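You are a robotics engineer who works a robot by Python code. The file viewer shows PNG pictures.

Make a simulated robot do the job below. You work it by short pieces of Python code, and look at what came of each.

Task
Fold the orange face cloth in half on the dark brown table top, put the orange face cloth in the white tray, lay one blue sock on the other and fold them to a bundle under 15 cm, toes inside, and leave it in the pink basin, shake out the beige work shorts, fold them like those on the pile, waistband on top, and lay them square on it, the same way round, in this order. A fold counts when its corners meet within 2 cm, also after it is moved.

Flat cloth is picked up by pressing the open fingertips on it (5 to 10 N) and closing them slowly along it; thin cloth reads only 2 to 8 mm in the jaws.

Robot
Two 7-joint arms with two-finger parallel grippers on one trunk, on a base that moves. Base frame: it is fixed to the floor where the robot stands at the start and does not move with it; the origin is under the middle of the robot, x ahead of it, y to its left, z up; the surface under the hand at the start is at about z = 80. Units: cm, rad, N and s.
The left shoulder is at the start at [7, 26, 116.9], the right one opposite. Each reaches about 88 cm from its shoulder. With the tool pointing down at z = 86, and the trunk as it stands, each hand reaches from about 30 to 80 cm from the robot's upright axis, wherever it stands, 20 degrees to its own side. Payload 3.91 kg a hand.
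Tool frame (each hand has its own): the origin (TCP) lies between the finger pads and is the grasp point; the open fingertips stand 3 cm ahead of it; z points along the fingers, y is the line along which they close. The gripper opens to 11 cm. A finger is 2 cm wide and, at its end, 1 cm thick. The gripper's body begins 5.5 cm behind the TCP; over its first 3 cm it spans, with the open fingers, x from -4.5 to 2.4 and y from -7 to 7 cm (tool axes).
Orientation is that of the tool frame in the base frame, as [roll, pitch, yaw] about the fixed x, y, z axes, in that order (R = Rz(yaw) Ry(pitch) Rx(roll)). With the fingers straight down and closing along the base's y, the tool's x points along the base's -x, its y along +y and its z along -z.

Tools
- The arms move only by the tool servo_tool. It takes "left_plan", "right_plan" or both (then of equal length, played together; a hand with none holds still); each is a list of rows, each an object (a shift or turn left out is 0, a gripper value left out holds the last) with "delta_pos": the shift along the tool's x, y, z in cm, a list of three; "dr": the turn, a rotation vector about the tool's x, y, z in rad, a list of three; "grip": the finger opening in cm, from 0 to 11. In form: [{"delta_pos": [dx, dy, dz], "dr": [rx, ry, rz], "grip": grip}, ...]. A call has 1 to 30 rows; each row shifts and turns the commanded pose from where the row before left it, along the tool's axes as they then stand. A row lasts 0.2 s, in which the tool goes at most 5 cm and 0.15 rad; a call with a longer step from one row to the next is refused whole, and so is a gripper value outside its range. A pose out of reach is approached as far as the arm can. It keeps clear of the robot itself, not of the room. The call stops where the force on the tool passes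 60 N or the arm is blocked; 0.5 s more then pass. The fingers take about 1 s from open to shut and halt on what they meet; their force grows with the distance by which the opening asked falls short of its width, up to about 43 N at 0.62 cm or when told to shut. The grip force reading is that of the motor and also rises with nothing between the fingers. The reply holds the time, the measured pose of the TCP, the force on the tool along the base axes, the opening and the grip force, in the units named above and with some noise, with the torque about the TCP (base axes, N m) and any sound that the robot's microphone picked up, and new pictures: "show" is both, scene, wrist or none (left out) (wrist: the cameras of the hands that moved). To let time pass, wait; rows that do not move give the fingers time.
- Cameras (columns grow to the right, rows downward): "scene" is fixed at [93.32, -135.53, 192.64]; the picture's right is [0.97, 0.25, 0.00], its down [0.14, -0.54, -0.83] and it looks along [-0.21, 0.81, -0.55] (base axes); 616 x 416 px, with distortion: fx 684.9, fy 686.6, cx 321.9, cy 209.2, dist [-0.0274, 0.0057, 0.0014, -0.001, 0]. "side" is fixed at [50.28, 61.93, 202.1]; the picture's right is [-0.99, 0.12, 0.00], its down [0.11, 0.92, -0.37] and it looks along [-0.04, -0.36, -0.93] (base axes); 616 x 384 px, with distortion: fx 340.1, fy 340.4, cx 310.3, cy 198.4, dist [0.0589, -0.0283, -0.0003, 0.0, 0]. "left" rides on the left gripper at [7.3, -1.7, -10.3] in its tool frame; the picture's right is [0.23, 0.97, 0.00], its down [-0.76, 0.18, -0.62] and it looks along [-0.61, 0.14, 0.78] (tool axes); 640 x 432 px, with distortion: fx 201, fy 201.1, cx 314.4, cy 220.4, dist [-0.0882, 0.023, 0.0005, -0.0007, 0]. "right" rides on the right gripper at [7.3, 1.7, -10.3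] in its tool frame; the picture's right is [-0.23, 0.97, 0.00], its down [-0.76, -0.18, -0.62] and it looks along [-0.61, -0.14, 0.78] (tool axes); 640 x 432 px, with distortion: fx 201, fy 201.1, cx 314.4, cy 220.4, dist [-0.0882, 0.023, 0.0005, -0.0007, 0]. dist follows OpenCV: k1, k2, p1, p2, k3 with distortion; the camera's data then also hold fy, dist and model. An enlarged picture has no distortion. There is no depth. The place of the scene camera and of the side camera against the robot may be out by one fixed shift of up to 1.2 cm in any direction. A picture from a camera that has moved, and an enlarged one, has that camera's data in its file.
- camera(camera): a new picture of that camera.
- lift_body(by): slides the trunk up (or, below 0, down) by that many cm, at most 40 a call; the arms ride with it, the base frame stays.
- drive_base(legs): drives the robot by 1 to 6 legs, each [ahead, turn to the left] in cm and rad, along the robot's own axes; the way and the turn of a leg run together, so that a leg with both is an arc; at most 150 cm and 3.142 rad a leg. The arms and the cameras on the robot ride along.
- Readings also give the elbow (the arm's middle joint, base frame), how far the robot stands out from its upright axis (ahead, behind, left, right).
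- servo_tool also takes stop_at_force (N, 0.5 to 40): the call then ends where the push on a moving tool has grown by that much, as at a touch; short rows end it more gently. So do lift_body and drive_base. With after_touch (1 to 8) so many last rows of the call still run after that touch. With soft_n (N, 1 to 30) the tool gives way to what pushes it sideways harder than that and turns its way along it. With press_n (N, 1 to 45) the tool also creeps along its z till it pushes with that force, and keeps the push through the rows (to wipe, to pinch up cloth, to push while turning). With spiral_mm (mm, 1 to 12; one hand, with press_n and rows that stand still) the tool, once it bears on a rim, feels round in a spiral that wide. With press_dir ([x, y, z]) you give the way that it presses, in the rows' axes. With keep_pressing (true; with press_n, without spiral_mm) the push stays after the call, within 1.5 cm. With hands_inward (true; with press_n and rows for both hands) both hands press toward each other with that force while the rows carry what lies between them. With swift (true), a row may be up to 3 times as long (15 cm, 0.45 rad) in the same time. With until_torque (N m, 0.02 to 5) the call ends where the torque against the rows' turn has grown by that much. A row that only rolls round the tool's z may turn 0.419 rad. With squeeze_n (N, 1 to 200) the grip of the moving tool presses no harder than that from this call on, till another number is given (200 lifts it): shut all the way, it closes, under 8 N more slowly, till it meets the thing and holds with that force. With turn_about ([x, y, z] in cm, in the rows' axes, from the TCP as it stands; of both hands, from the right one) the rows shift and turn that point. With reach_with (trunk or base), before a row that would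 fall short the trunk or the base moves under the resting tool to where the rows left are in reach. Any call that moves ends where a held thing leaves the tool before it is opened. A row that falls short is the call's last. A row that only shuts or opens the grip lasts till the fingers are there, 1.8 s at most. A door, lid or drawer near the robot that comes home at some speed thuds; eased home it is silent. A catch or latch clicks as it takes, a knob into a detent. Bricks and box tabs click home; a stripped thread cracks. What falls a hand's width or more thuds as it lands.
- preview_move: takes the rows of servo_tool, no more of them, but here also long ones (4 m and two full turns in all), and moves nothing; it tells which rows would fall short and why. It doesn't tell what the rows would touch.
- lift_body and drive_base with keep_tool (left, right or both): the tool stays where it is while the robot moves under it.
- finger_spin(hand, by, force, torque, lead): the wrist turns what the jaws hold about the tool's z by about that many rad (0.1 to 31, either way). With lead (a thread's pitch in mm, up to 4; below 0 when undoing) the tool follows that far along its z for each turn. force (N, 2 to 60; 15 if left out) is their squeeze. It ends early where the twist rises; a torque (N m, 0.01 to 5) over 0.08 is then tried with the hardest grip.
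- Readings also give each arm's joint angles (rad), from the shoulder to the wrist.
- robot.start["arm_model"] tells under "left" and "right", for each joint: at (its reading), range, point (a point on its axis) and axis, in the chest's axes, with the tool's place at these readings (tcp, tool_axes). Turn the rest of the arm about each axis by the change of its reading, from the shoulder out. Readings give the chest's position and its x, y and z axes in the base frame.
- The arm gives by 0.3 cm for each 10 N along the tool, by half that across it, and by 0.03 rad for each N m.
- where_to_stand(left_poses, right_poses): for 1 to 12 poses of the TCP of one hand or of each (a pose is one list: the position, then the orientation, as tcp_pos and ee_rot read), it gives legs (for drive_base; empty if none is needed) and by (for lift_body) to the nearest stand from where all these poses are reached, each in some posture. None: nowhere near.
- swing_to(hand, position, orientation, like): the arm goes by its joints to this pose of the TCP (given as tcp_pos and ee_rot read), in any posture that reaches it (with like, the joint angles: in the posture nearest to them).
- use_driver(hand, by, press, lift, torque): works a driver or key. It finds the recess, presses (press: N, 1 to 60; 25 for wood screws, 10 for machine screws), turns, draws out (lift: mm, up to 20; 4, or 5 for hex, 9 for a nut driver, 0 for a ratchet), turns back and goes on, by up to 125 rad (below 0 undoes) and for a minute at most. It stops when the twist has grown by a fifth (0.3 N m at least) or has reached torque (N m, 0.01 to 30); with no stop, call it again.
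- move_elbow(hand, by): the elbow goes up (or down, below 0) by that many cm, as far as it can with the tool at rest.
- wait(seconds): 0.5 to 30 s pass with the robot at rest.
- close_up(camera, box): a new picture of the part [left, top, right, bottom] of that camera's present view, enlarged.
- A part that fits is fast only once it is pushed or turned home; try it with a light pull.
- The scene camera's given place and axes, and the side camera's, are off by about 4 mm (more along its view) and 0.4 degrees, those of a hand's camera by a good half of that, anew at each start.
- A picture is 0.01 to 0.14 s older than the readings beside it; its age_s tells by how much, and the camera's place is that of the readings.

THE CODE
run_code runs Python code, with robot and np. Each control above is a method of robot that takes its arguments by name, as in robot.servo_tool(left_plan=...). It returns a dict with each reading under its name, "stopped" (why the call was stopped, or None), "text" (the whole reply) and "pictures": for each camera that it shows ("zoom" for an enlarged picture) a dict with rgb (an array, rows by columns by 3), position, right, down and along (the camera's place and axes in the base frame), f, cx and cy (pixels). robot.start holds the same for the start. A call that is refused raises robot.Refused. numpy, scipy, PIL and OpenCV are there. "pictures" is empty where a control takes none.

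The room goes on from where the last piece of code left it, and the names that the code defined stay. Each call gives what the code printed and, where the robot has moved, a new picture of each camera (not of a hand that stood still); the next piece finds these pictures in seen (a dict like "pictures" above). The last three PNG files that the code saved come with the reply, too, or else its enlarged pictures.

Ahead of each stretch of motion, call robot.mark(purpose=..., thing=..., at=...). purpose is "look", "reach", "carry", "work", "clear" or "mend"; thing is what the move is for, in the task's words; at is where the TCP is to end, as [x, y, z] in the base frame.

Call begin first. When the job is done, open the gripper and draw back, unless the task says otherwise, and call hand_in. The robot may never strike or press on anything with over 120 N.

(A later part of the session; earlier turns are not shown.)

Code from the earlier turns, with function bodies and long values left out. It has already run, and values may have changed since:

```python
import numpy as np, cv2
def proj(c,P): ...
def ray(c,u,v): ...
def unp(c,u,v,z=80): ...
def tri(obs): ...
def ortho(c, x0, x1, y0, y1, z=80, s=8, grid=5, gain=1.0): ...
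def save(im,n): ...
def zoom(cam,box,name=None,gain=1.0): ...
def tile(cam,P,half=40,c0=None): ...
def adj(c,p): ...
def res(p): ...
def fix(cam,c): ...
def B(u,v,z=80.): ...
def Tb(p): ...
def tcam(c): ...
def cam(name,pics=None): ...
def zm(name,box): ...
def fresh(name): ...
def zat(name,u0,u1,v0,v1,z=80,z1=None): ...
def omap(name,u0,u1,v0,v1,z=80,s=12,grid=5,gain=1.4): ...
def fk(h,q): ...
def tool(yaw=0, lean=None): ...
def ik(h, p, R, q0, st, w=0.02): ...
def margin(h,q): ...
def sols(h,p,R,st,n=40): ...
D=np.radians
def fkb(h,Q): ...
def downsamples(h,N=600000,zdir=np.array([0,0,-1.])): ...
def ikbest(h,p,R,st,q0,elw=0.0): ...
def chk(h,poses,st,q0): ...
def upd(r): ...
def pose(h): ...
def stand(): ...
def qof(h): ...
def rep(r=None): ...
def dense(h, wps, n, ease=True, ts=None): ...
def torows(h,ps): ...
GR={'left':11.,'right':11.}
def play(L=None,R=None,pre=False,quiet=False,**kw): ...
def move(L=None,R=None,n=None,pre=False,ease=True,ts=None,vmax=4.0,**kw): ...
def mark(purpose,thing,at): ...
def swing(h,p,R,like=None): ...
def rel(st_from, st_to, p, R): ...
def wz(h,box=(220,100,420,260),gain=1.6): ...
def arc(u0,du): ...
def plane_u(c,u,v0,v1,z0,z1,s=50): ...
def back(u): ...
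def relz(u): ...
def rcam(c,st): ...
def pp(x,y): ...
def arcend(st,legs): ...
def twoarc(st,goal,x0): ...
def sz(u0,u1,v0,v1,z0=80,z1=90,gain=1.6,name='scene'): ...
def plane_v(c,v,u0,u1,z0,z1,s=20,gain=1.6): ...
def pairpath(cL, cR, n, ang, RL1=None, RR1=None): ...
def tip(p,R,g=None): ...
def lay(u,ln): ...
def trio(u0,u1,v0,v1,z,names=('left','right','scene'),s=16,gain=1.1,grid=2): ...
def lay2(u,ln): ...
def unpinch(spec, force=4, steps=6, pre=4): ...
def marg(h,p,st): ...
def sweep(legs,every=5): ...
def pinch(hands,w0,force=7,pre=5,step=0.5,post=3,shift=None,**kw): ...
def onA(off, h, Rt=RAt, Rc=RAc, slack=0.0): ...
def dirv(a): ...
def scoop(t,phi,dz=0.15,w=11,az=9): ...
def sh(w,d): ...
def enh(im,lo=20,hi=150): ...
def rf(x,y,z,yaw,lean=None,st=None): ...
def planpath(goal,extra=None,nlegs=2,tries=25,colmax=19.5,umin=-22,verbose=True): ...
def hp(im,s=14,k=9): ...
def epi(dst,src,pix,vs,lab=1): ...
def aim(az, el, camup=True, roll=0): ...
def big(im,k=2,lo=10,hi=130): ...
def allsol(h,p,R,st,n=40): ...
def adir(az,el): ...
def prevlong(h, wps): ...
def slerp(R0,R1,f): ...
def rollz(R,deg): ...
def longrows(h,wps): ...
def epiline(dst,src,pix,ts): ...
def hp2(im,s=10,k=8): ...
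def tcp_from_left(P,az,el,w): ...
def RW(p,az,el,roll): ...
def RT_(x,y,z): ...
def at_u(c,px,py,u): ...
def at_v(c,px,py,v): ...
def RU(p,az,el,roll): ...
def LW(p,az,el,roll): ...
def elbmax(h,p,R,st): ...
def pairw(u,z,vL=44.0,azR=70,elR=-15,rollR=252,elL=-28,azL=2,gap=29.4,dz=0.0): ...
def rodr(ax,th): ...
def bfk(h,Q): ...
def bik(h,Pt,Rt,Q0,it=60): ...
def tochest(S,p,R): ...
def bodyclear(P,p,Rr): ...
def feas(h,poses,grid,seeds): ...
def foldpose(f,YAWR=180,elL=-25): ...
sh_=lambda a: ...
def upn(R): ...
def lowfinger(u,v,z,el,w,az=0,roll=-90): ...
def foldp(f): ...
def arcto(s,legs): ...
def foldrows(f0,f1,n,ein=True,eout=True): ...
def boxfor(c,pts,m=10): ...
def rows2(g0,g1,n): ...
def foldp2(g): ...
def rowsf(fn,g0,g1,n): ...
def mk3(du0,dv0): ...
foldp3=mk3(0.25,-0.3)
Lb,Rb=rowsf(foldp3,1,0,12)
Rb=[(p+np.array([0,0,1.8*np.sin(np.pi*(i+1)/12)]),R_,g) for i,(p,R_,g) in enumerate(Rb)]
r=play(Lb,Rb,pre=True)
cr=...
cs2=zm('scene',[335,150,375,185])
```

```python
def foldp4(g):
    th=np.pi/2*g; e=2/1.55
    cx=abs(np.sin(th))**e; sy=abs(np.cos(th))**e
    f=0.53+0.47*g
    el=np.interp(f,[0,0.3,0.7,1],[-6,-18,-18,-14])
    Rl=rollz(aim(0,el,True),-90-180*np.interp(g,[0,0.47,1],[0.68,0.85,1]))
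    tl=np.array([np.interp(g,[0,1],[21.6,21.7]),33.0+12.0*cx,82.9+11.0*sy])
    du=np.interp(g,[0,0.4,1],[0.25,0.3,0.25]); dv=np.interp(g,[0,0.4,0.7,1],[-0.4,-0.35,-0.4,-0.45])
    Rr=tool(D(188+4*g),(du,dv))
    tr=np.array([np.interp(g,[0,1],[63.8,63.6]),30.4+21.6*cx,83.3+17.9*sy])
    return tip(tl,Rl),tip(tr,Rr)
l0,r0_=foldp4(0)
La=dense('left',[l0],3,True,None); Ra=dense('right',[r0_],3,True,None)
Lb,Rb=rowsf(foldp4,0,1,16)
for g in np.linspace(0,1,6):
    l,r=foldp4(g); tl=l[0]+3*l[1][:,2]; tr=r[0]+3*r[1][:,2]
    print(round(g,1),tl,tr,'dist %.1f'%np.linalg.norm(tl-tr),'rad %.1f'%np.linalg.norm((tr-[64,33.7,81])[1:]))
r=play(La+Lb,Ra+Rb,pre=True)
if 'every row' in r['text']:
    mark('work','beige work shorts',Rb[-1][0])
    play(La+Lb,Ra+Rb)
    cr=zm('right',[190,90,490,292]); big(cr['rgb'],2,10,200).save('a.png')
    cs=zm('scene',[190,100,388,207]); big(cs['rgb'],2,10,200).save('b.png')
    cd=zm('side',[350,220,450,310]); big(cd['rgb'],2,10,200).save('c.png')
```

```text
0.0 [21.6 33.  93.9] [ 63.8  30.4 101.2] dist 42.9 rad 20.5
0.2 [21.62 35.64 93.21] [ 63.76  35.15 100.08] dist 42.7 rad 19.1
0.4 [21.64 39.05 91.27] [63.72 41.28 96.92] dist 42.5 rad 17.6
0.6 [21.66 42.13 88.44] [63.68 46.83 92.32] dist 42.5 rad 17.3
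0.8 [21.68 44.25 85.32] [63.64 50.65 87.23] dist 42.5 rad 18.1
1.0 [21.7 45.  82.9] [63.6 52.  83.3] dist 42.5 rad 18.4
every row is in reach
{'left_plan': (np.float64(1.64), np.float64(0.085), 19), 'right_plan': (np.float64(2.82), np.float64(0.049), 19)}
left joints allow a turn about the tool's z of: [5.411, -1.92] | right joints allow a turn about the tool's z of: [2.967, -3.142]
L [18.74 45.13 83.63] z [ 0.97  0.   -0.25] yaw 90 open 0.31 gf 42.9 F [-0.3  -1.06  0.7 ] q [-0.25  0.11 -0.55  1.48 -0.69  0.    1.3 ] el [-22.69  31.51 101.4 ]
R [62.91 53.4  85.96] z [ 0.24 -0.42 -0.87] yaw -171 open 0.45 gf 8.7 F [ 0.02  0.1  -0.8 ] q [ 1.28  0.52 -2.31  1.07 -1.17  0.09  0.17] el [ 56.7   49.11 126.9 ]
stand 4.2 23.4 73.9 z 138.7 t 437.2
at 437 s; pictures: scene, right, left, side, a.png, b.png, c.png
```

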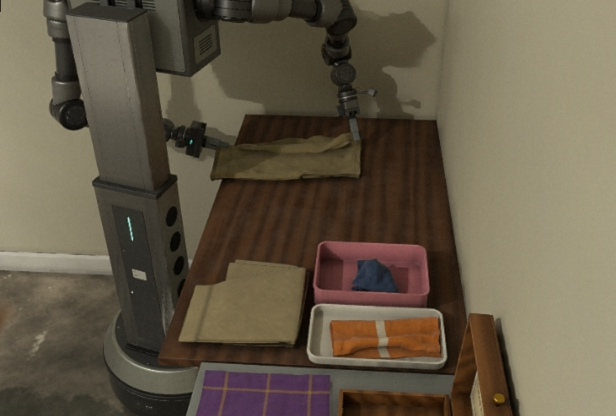

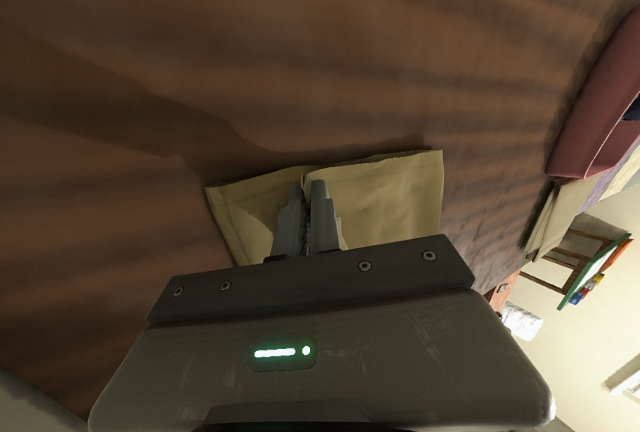

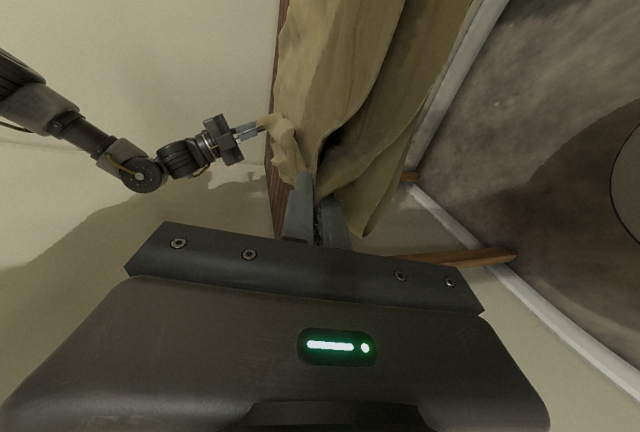

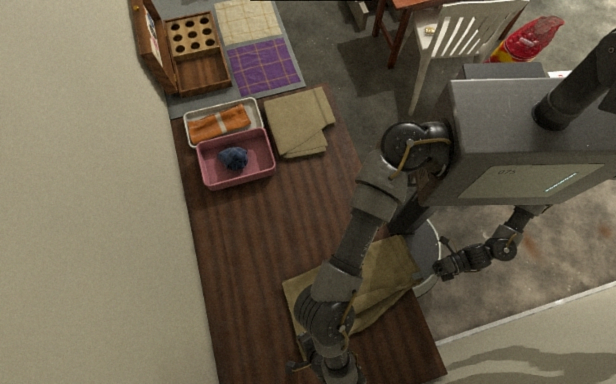

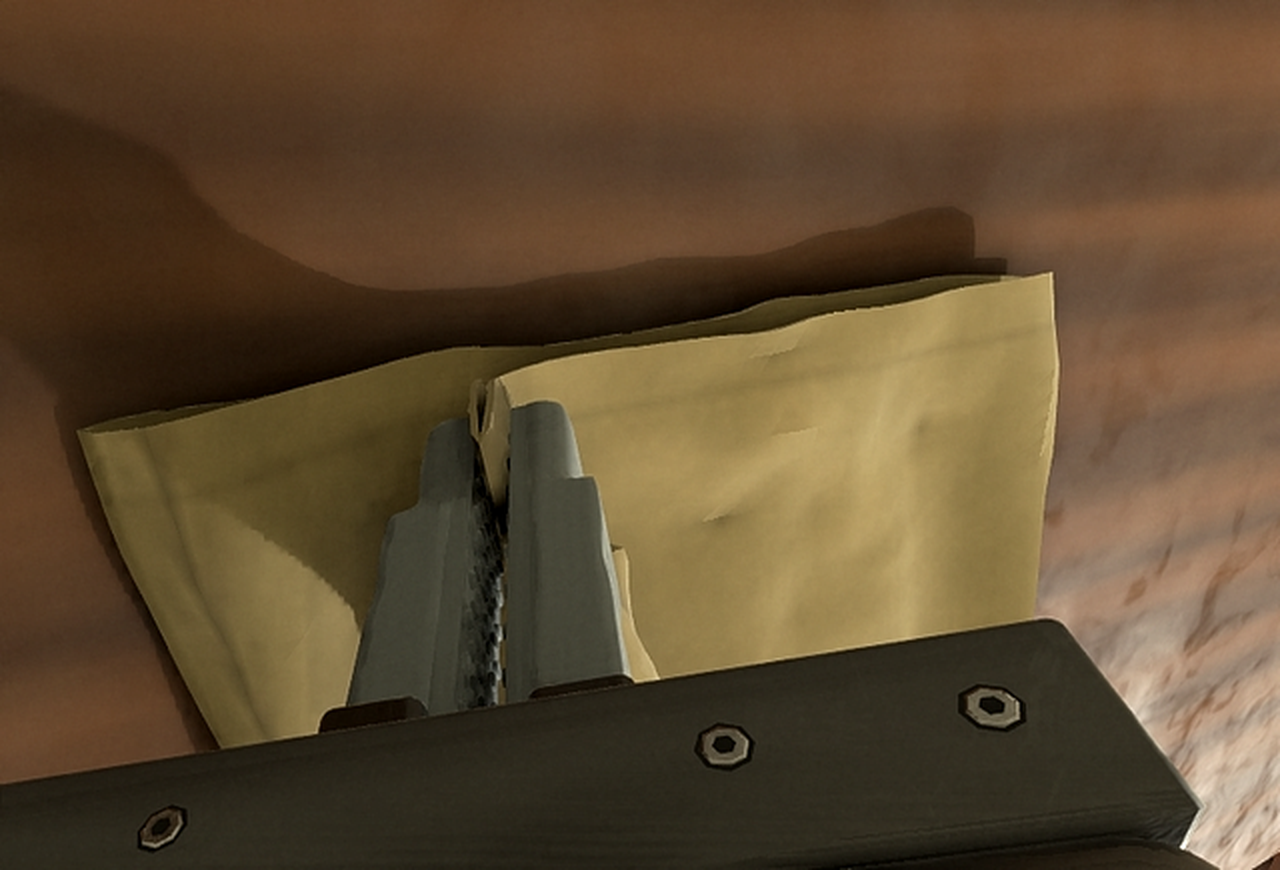

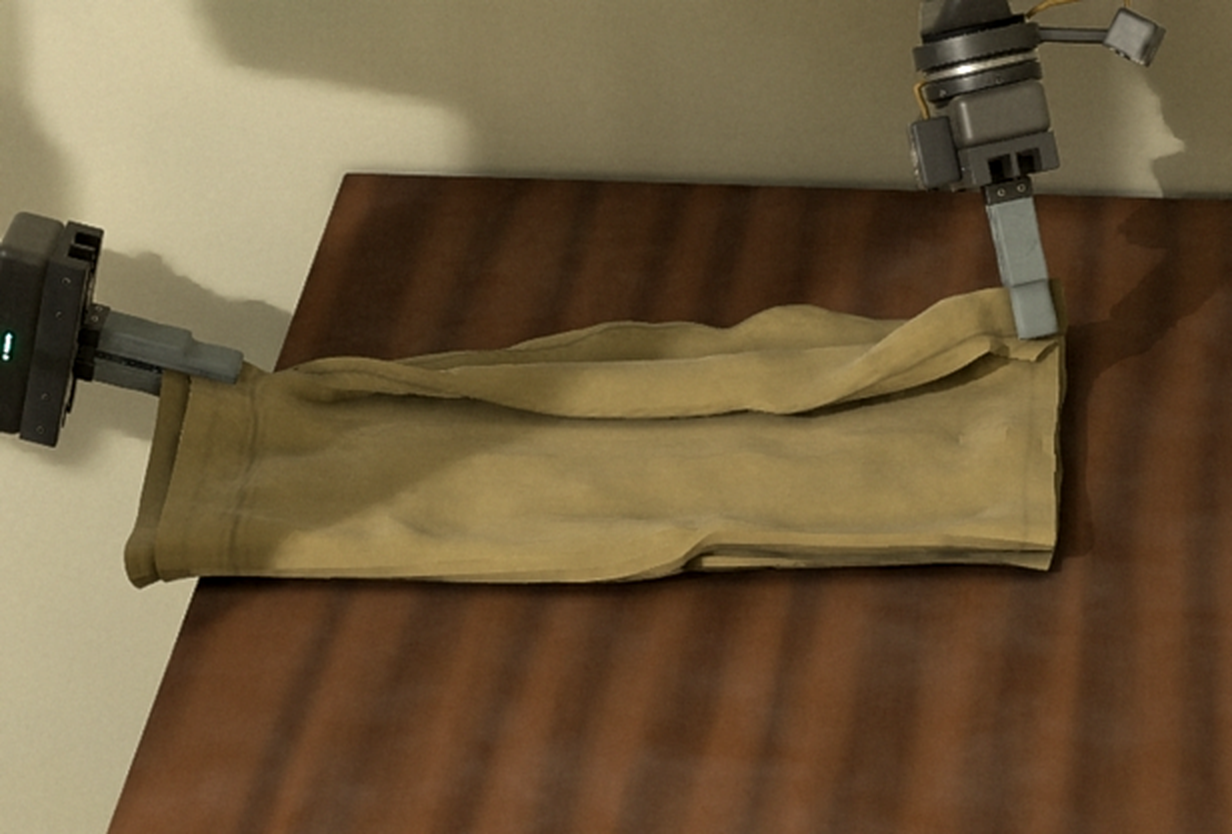

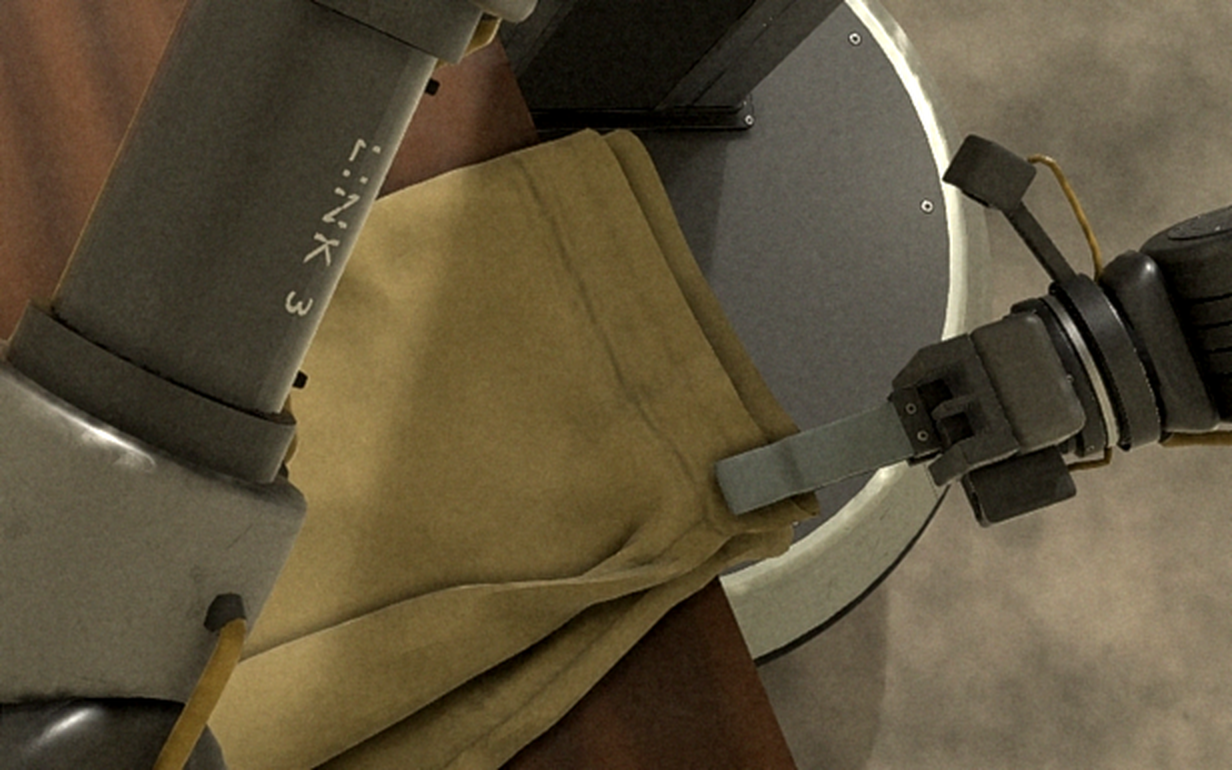

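```python
print('upper waist corner',unp(cd,818/2,512/2,83.4),'lower',unp(cd,793/2,548/2,79),unp(cd,793/2,548/2,78))
p,R_=pose('right'); out=R_[:,1]*np.sign(R_[1,1]); print(out)
mark('clear','beige work shorts',p+np.array([0,2.2,1.5]))
rows=[(p+np.array([0,2.2,0.8])*s,R_,0.5+4.5*s) for s in (0.15,0.35,0.6,0.85,1,1)]
play(R=rows)
cr=zm('right',[190,90,490,292]); big(cr['rgb'],2,10,200).save('a.png')
cs=zm('scene',[190,100,388,207]); big(cs['rgb'],2,10,200).save('b.png')
```

```text
upper waist corner [18.79 46.86 83.4 ] lower [18.82 47.72 79.  ] [18.48 47.69 78.  ]
[-0.15  0.87 -0.46]
right joints allow a turn about the tool's z of: [3.142, -3.142]
L [18.72 45.09 83.64] z [ 0.97  0.   -0.25] yaw 89 open 0.31 gf 42.9 F [-0.26 -1.38  0.7 ] q [-0.25  0.11 -0.55  1.48 -0.69  0.    1.3 ] el [-22.79  31.53 101.4 ]
R [62.97 55.55 86.76] z [ 0.24 -0.43 -0.87] yaw -171 open 5.03 gf 0.0 F [-0.06 -0.29 -0.7 ] q [ 1.28  0.47 -2.32  0.96 -1.2   0.15  0.12] el [ 55.12  50.42 126.8 ]
stand 4.2 23.4 73.9 z 138.7 t 438.6
at 439 s; pictures: scene, right, side, a.png, b.png
```

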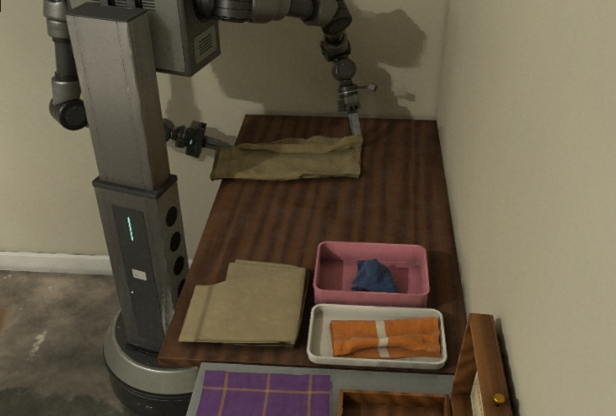

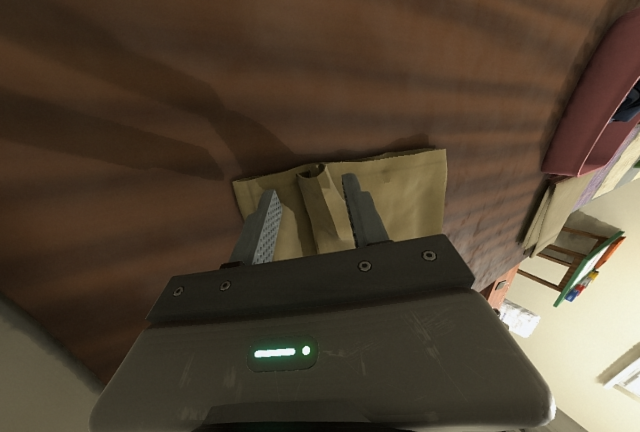

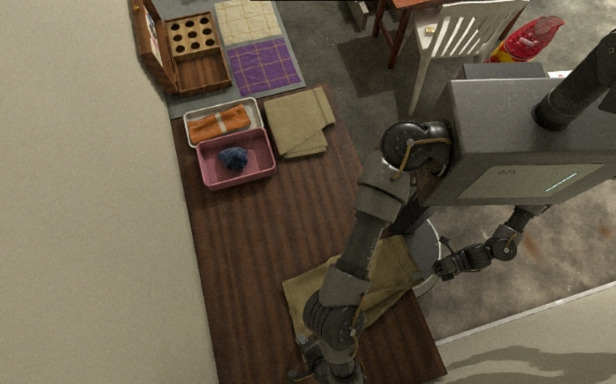

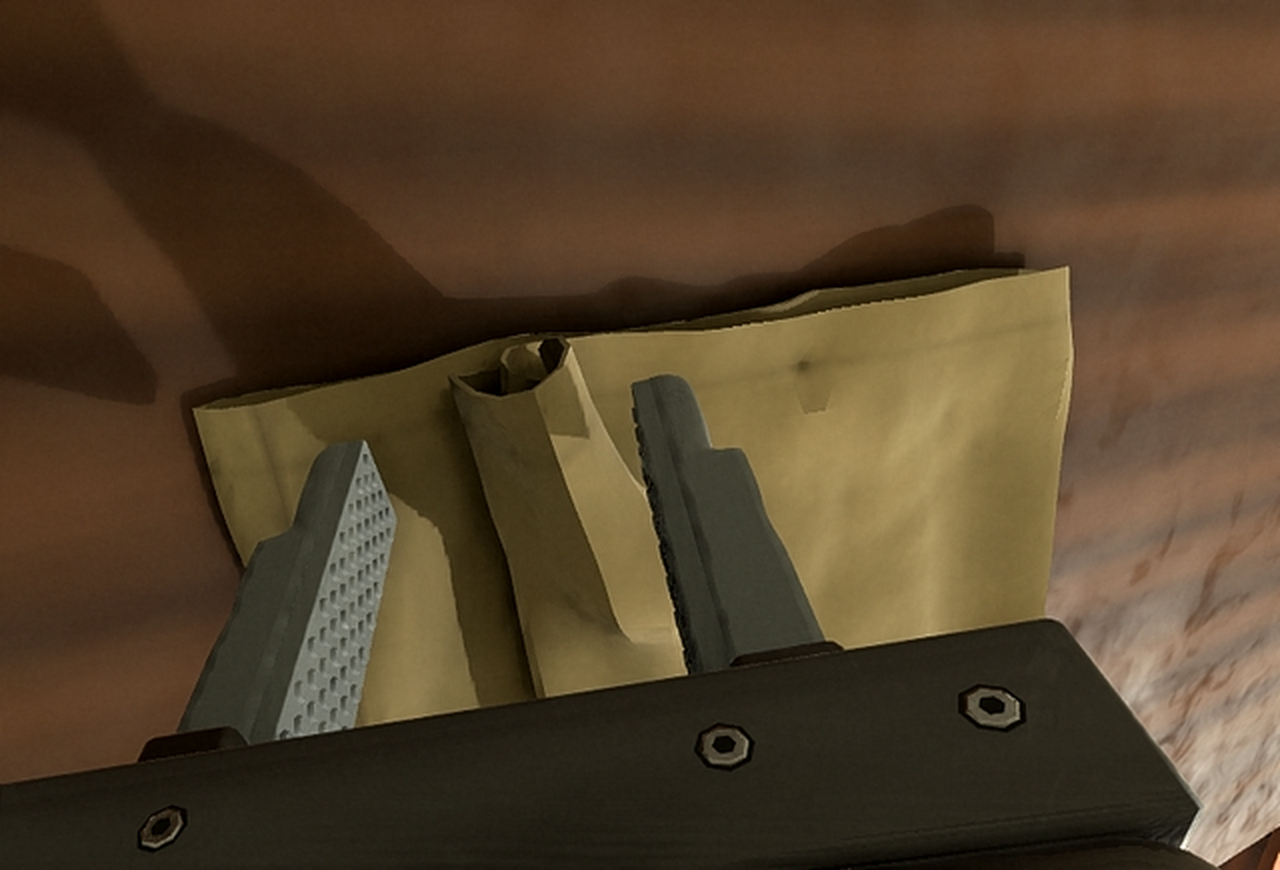

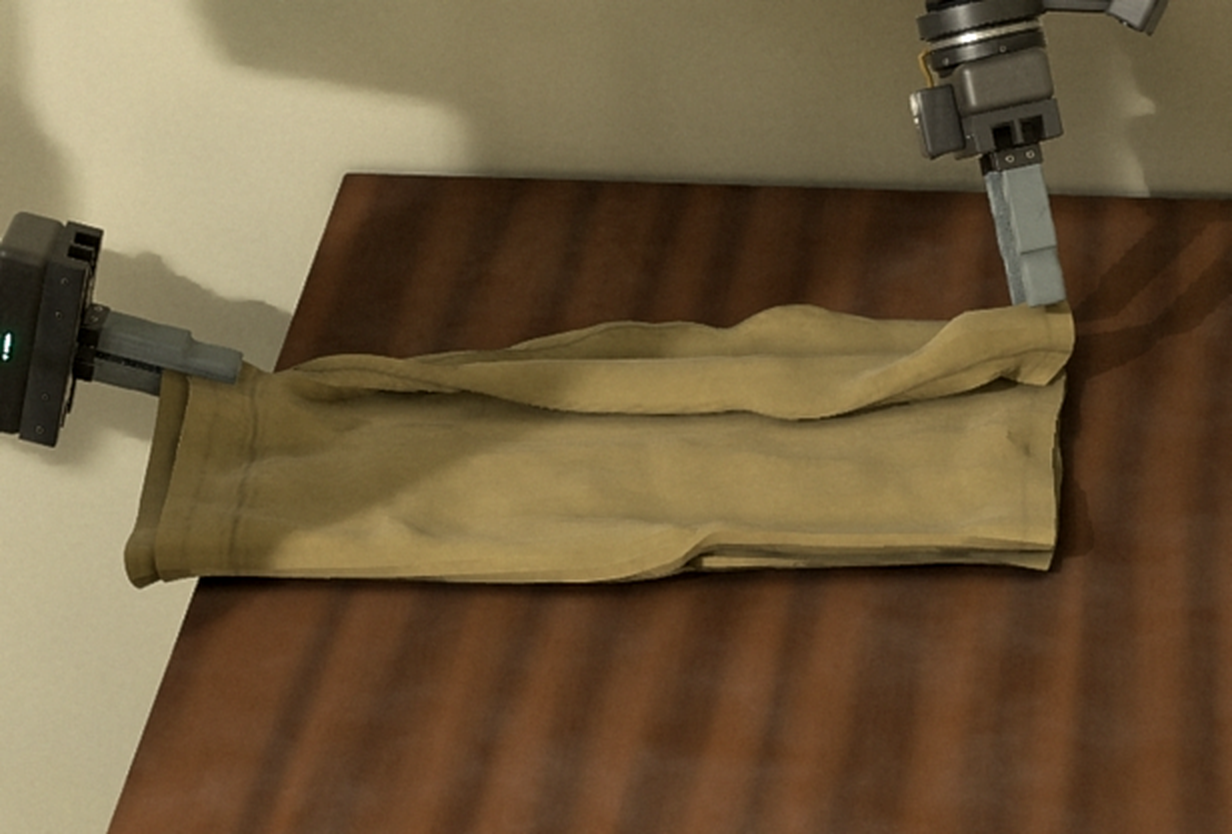

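```python
cr2=zm('right',[280,145,360,199]); big(cr2['rgb'],2,0,160).save('a.png')
cs2=zm('scene',[295,125,370,175]); big(cs2['rgb'],2,10,200).save('b.png')
cd2=zm('side',[320,240,430,340]); big(cd2['rgb'],2,10,200).save('c.png')
```

```text
at 439 s; pictures: a.png, b.png, c.png
```

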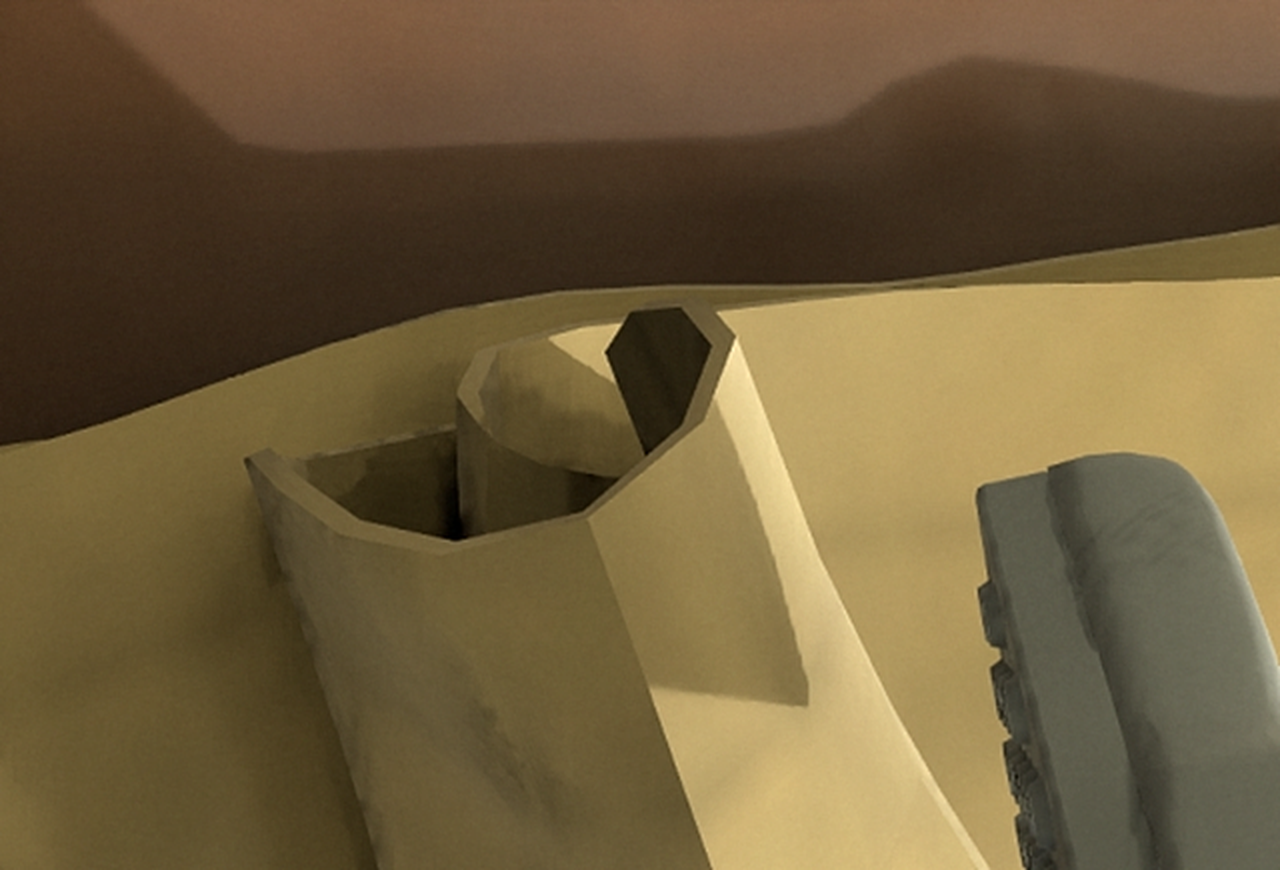

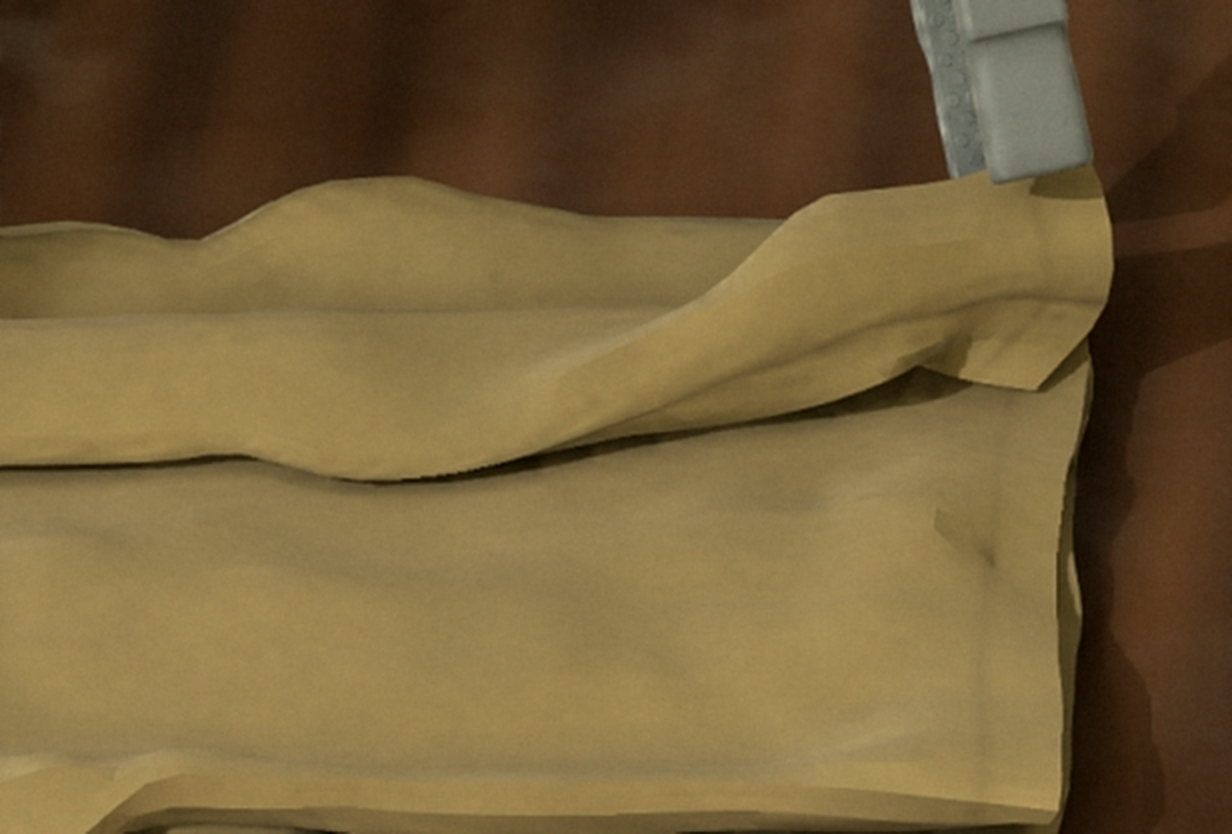

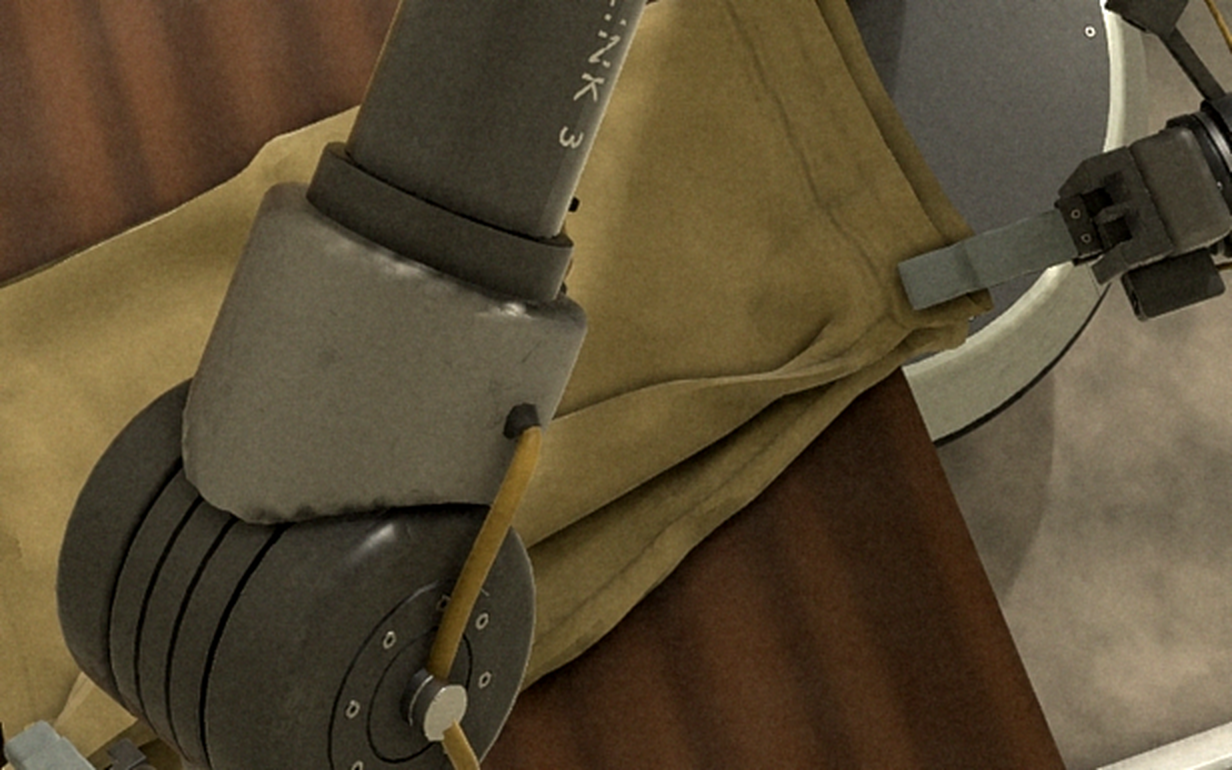

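```python
for px in [(1040,390),(920,368),(750,425),(570,448),(380,480),(240,458),(0,465)]:
    print(px,[unp(cs2,px[0]/2,px[1]/2,z) for z in (81.5,82.3,83)])
print('fold line',[unp(cs2,x/2,y/2,82) for x,y in [(0,320),(300,312),(660,308)]])
print('side cam rim',[unp(cd2,x/2,y/2,82.3) for x,y in [(545,418),(680,380),(790,368),(825,325)]])
print('side cam fold',[unp(cd2,x/2,y/2,81.8) for x,y in [(535,545),(660,475),(780,400)]])
print('hem roll',[at_u(cr2,x,y,64.8) for x,y in [(250,460),(450,545),(590,515),(735,335),(665,305),(460,400)]])
```

```text
(1040, 390) [array([64.6 , 49.55, 81.5 ]), array([64.61, 48.11, 82.3 ]), array([64.63, 46.85, 83.  ])]
(920, 368) [array([62.15, 50.29, 81.5 ]), array([62.19, 48.85, 82.3 ]), array([62.22, 47.59, 83.  ])]
(750, 425) [array([58.84, 47.72, 81.5 ]), array([58.9 , 46.29, 82.3 ]), array([58.95, 45.05, 83.  ])]
(570, 448) [array([55.3 , 46.54, 81.5 ]), array([55.39, 45.13, 82.3 ]), array([55.46, 43.89, 83.  ])]
(380, 480) [array([51.62, 45.  , 81.5 ]), array([51.73, 43.59, 82.3 ]), array([51.83, 42.37, 83.  ])]
(240, 458) [array([48.77, 45.69, 81.5 ]), array([48.9 , 44.28, 82.3 ]), array([49.01, 43.05, 83.  ])]
(0, 465) [array([44.02, 45.08, 81.5 ]), array([44.19, 43.68, 82.3 ]), array([44.33, 42.45, 83.  ])]
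fold line [array([43.51, 50.12, 82.  ]), array([49.55, 50.87, 82.  ]), array([56.82, 51.53, 82.  ])]
side cam rim [array([39.02, 45.39, 82.3 ]), array([32.77, 45.63, 82.3 ]), array([27.95, 46.58, 82.3 ]), array([25.75, 45.32, 82.3 ])]
side cam fold [array([41.22, 50.22, 81.8 ]), array([34.98, 49.1 , 81.8 ]), array([28.76, 47.71, 81.8 ])]
hem roll [array([64.8 , 55.35, 83.22]), array([64.8 , 55.34, 85.56]), array([64.8 , 54.66, 85.48]), array([64.8 , 52.13, 82.07]), array([64.8 , 51.92, 80.85]), array([64.8 , 53.99, 82.61])]
at 439 s; pictures: none, as the robot has not moved
```

```python
Rp=tool(D(192),(0.05,0.15))
W=[tip(np.array([62.8,53.8,88.0]),tool(D(192),(0.22,-0.33)),4.5),tip(np.array([58.5,46.5,86.5]),tool(D(192),(0.1,0.05)),1.5),tip(np.array([57.0,44.0,81.6]),Rp,0.6)]
r=move(R=W,n=11,pre=True)
if 'every row' in r['text']:
    mark('reach','beige work shorts',W[-1][0])
    move(R=W,n=11)
    cr=zm('right',[190,90,450,270]); big(cr['rgb'],2,10,200).save('a.png')
    cs2=zm('scene',[295,125,370,175]); big(cs2['rgb'],2,10,200).save('b.png')
```

```text
every row is in reach
{'right_plan': (np.float64(2.36), np.float64(0.081), 11)}
right joints allow a turn about the tool's z of: [3.142, -2.967]
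L [18.74 45.06 83.64] z [ 0.97  0.   -0.25] yaw 89 open 0.31 gf 43.1 F [-0.22 -1.18  0.6 ] q [-0.25  0.11 -0.55  1.48 -0.69  0.    1.3 ] el [-22.79  31.53 101.4 ]
R [56.89 43.48 84.57] z [ 0.05  0.15 -0.99] yaw -168 open 0.64 gf 0.0 F [ 0.12  0.08 -0.4 ] q [ 1.08  1.14 -2.12  1.85 -0.47 -0.52 -0.01] el [ 67.82  28.61 128.7 ]
stand 4.2 23.4 73.9 z 138.7 t 441.6
at 442 s; pictures: scene, right, side, a.png, b.png
```

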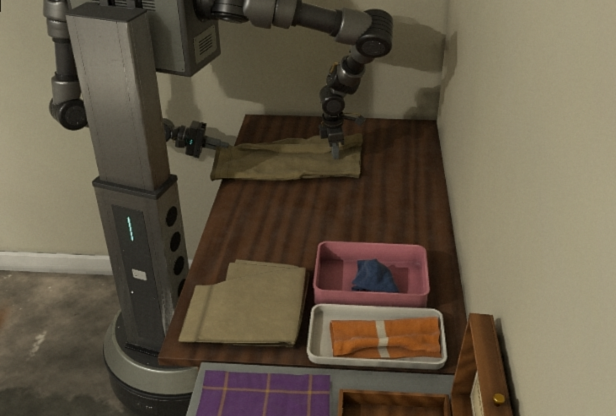

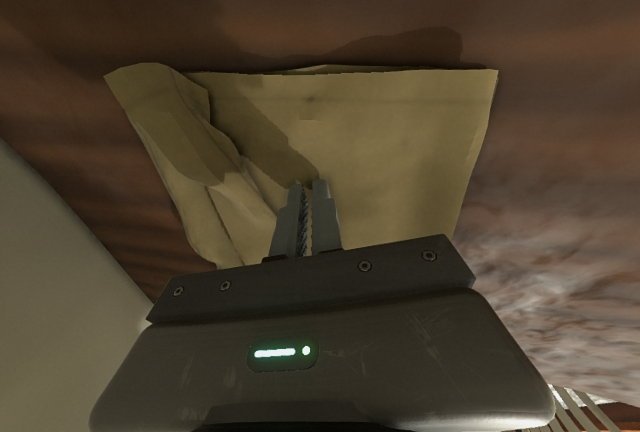

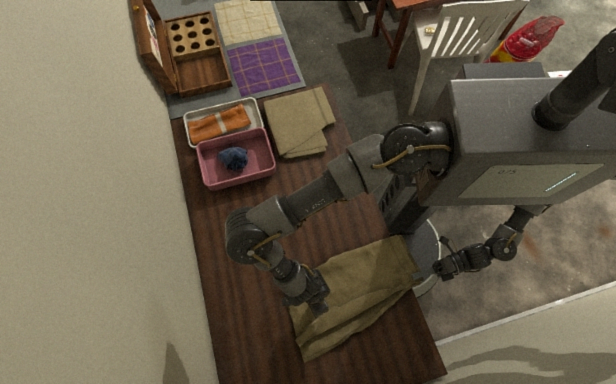

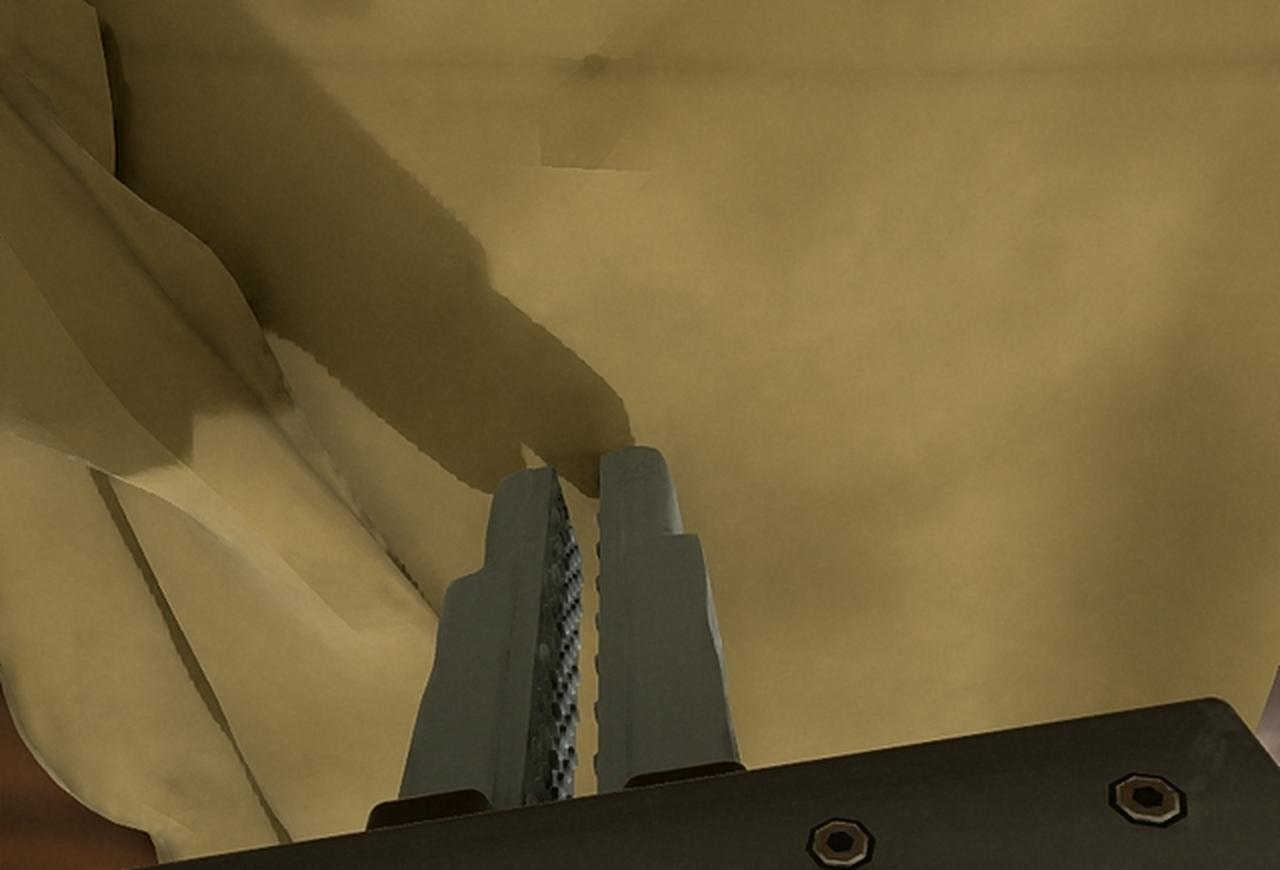

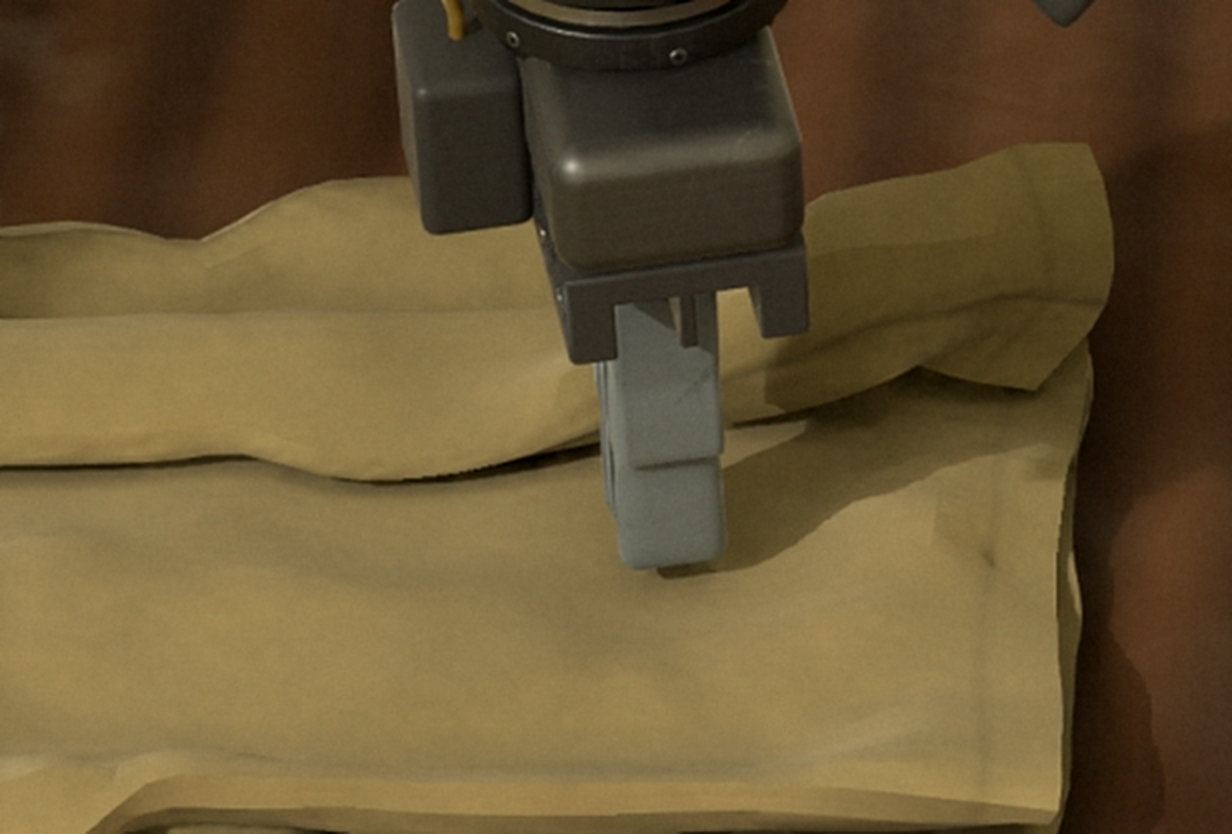

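```python
p,R_=pose('right'); out=R_[:,1]*np.sign(R_[1,1])
mark('work','beige work shorts',p+np.array([0,1,-1])+5.2*out)
play(R=[tip(np.array([56.9,44.6,81.35]),Rp,0.6),tip(np.array([56.85,44.9,80.95]),Rp,0.6),tip(np.array([56.85,45.0,80.7]),Rp,0.6)],quiet=True)
def spread(h,w0,w1,force,out,pre=2,step=0.8,post=2):
    p,R=pose(h); n=int(round((w1-w0)/step)); s=R.T@out*(w1-w0)/2/n
    rows=[{'delta_pos':[0,0,0]} for _ in range(pre)]
    for k in range(n): rows.append({'delta_pos':[float(x) for x in s],'grip':float(w0+(w1-w0)*(k+1)/n)})
    rows+=[{'delta_pos':[0,0,0]} for _ in range(post)]
    GR[h]=w1
    r=upd(robot.servo_tool(**{h+'_plan':rows},press_n=force)); rep(r); return r
_=spread('right',0.6,11,4,out)
cr=fresh('right'); big(cr['rgb'],2,10,200).save('a.png')
cs=zm('scene',[260,110,388,195]); big(cs['rgb'],2,10,200).save('b.png')
cd=zm('side',[270,240,430,380]); big(cd['rgb'],2,10,200).save('c.png')
```

```text
left_mean force: [-0.02, -1.27, 0.63] | right_mean force: [0.46, -1.03, 1.42] | right joints allow a turn about the tool's z of: [2.967, -3.142]
L [18.72 45.08 83.64] z [ 0.97  0.   -0.25] yaw 89 open 0.31 gf 43.4 F [-0.24 -1.28  0.5 ] q [-0.25  0.11 -0.55  1.48 -0.69  0.    1.29] el [-22.69  31.51 101.5 ]
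R [55.51 49.7  84.36] z [ 0.05  0.15 -0.99] yaw -168 open 11.0 gf 0.0 F [ 0.17 -1.25  1.3 ] q [ 1.14  1.   -2.09  1.75 -0.58 -0.47  0.11] el [ 66.28  33.99 127.7 ]
stand 4.2 23.4 73.9 z 138.7 t 446.1
at 446 s; pictures: scene, right, side, a.png, b.png, c.png
```

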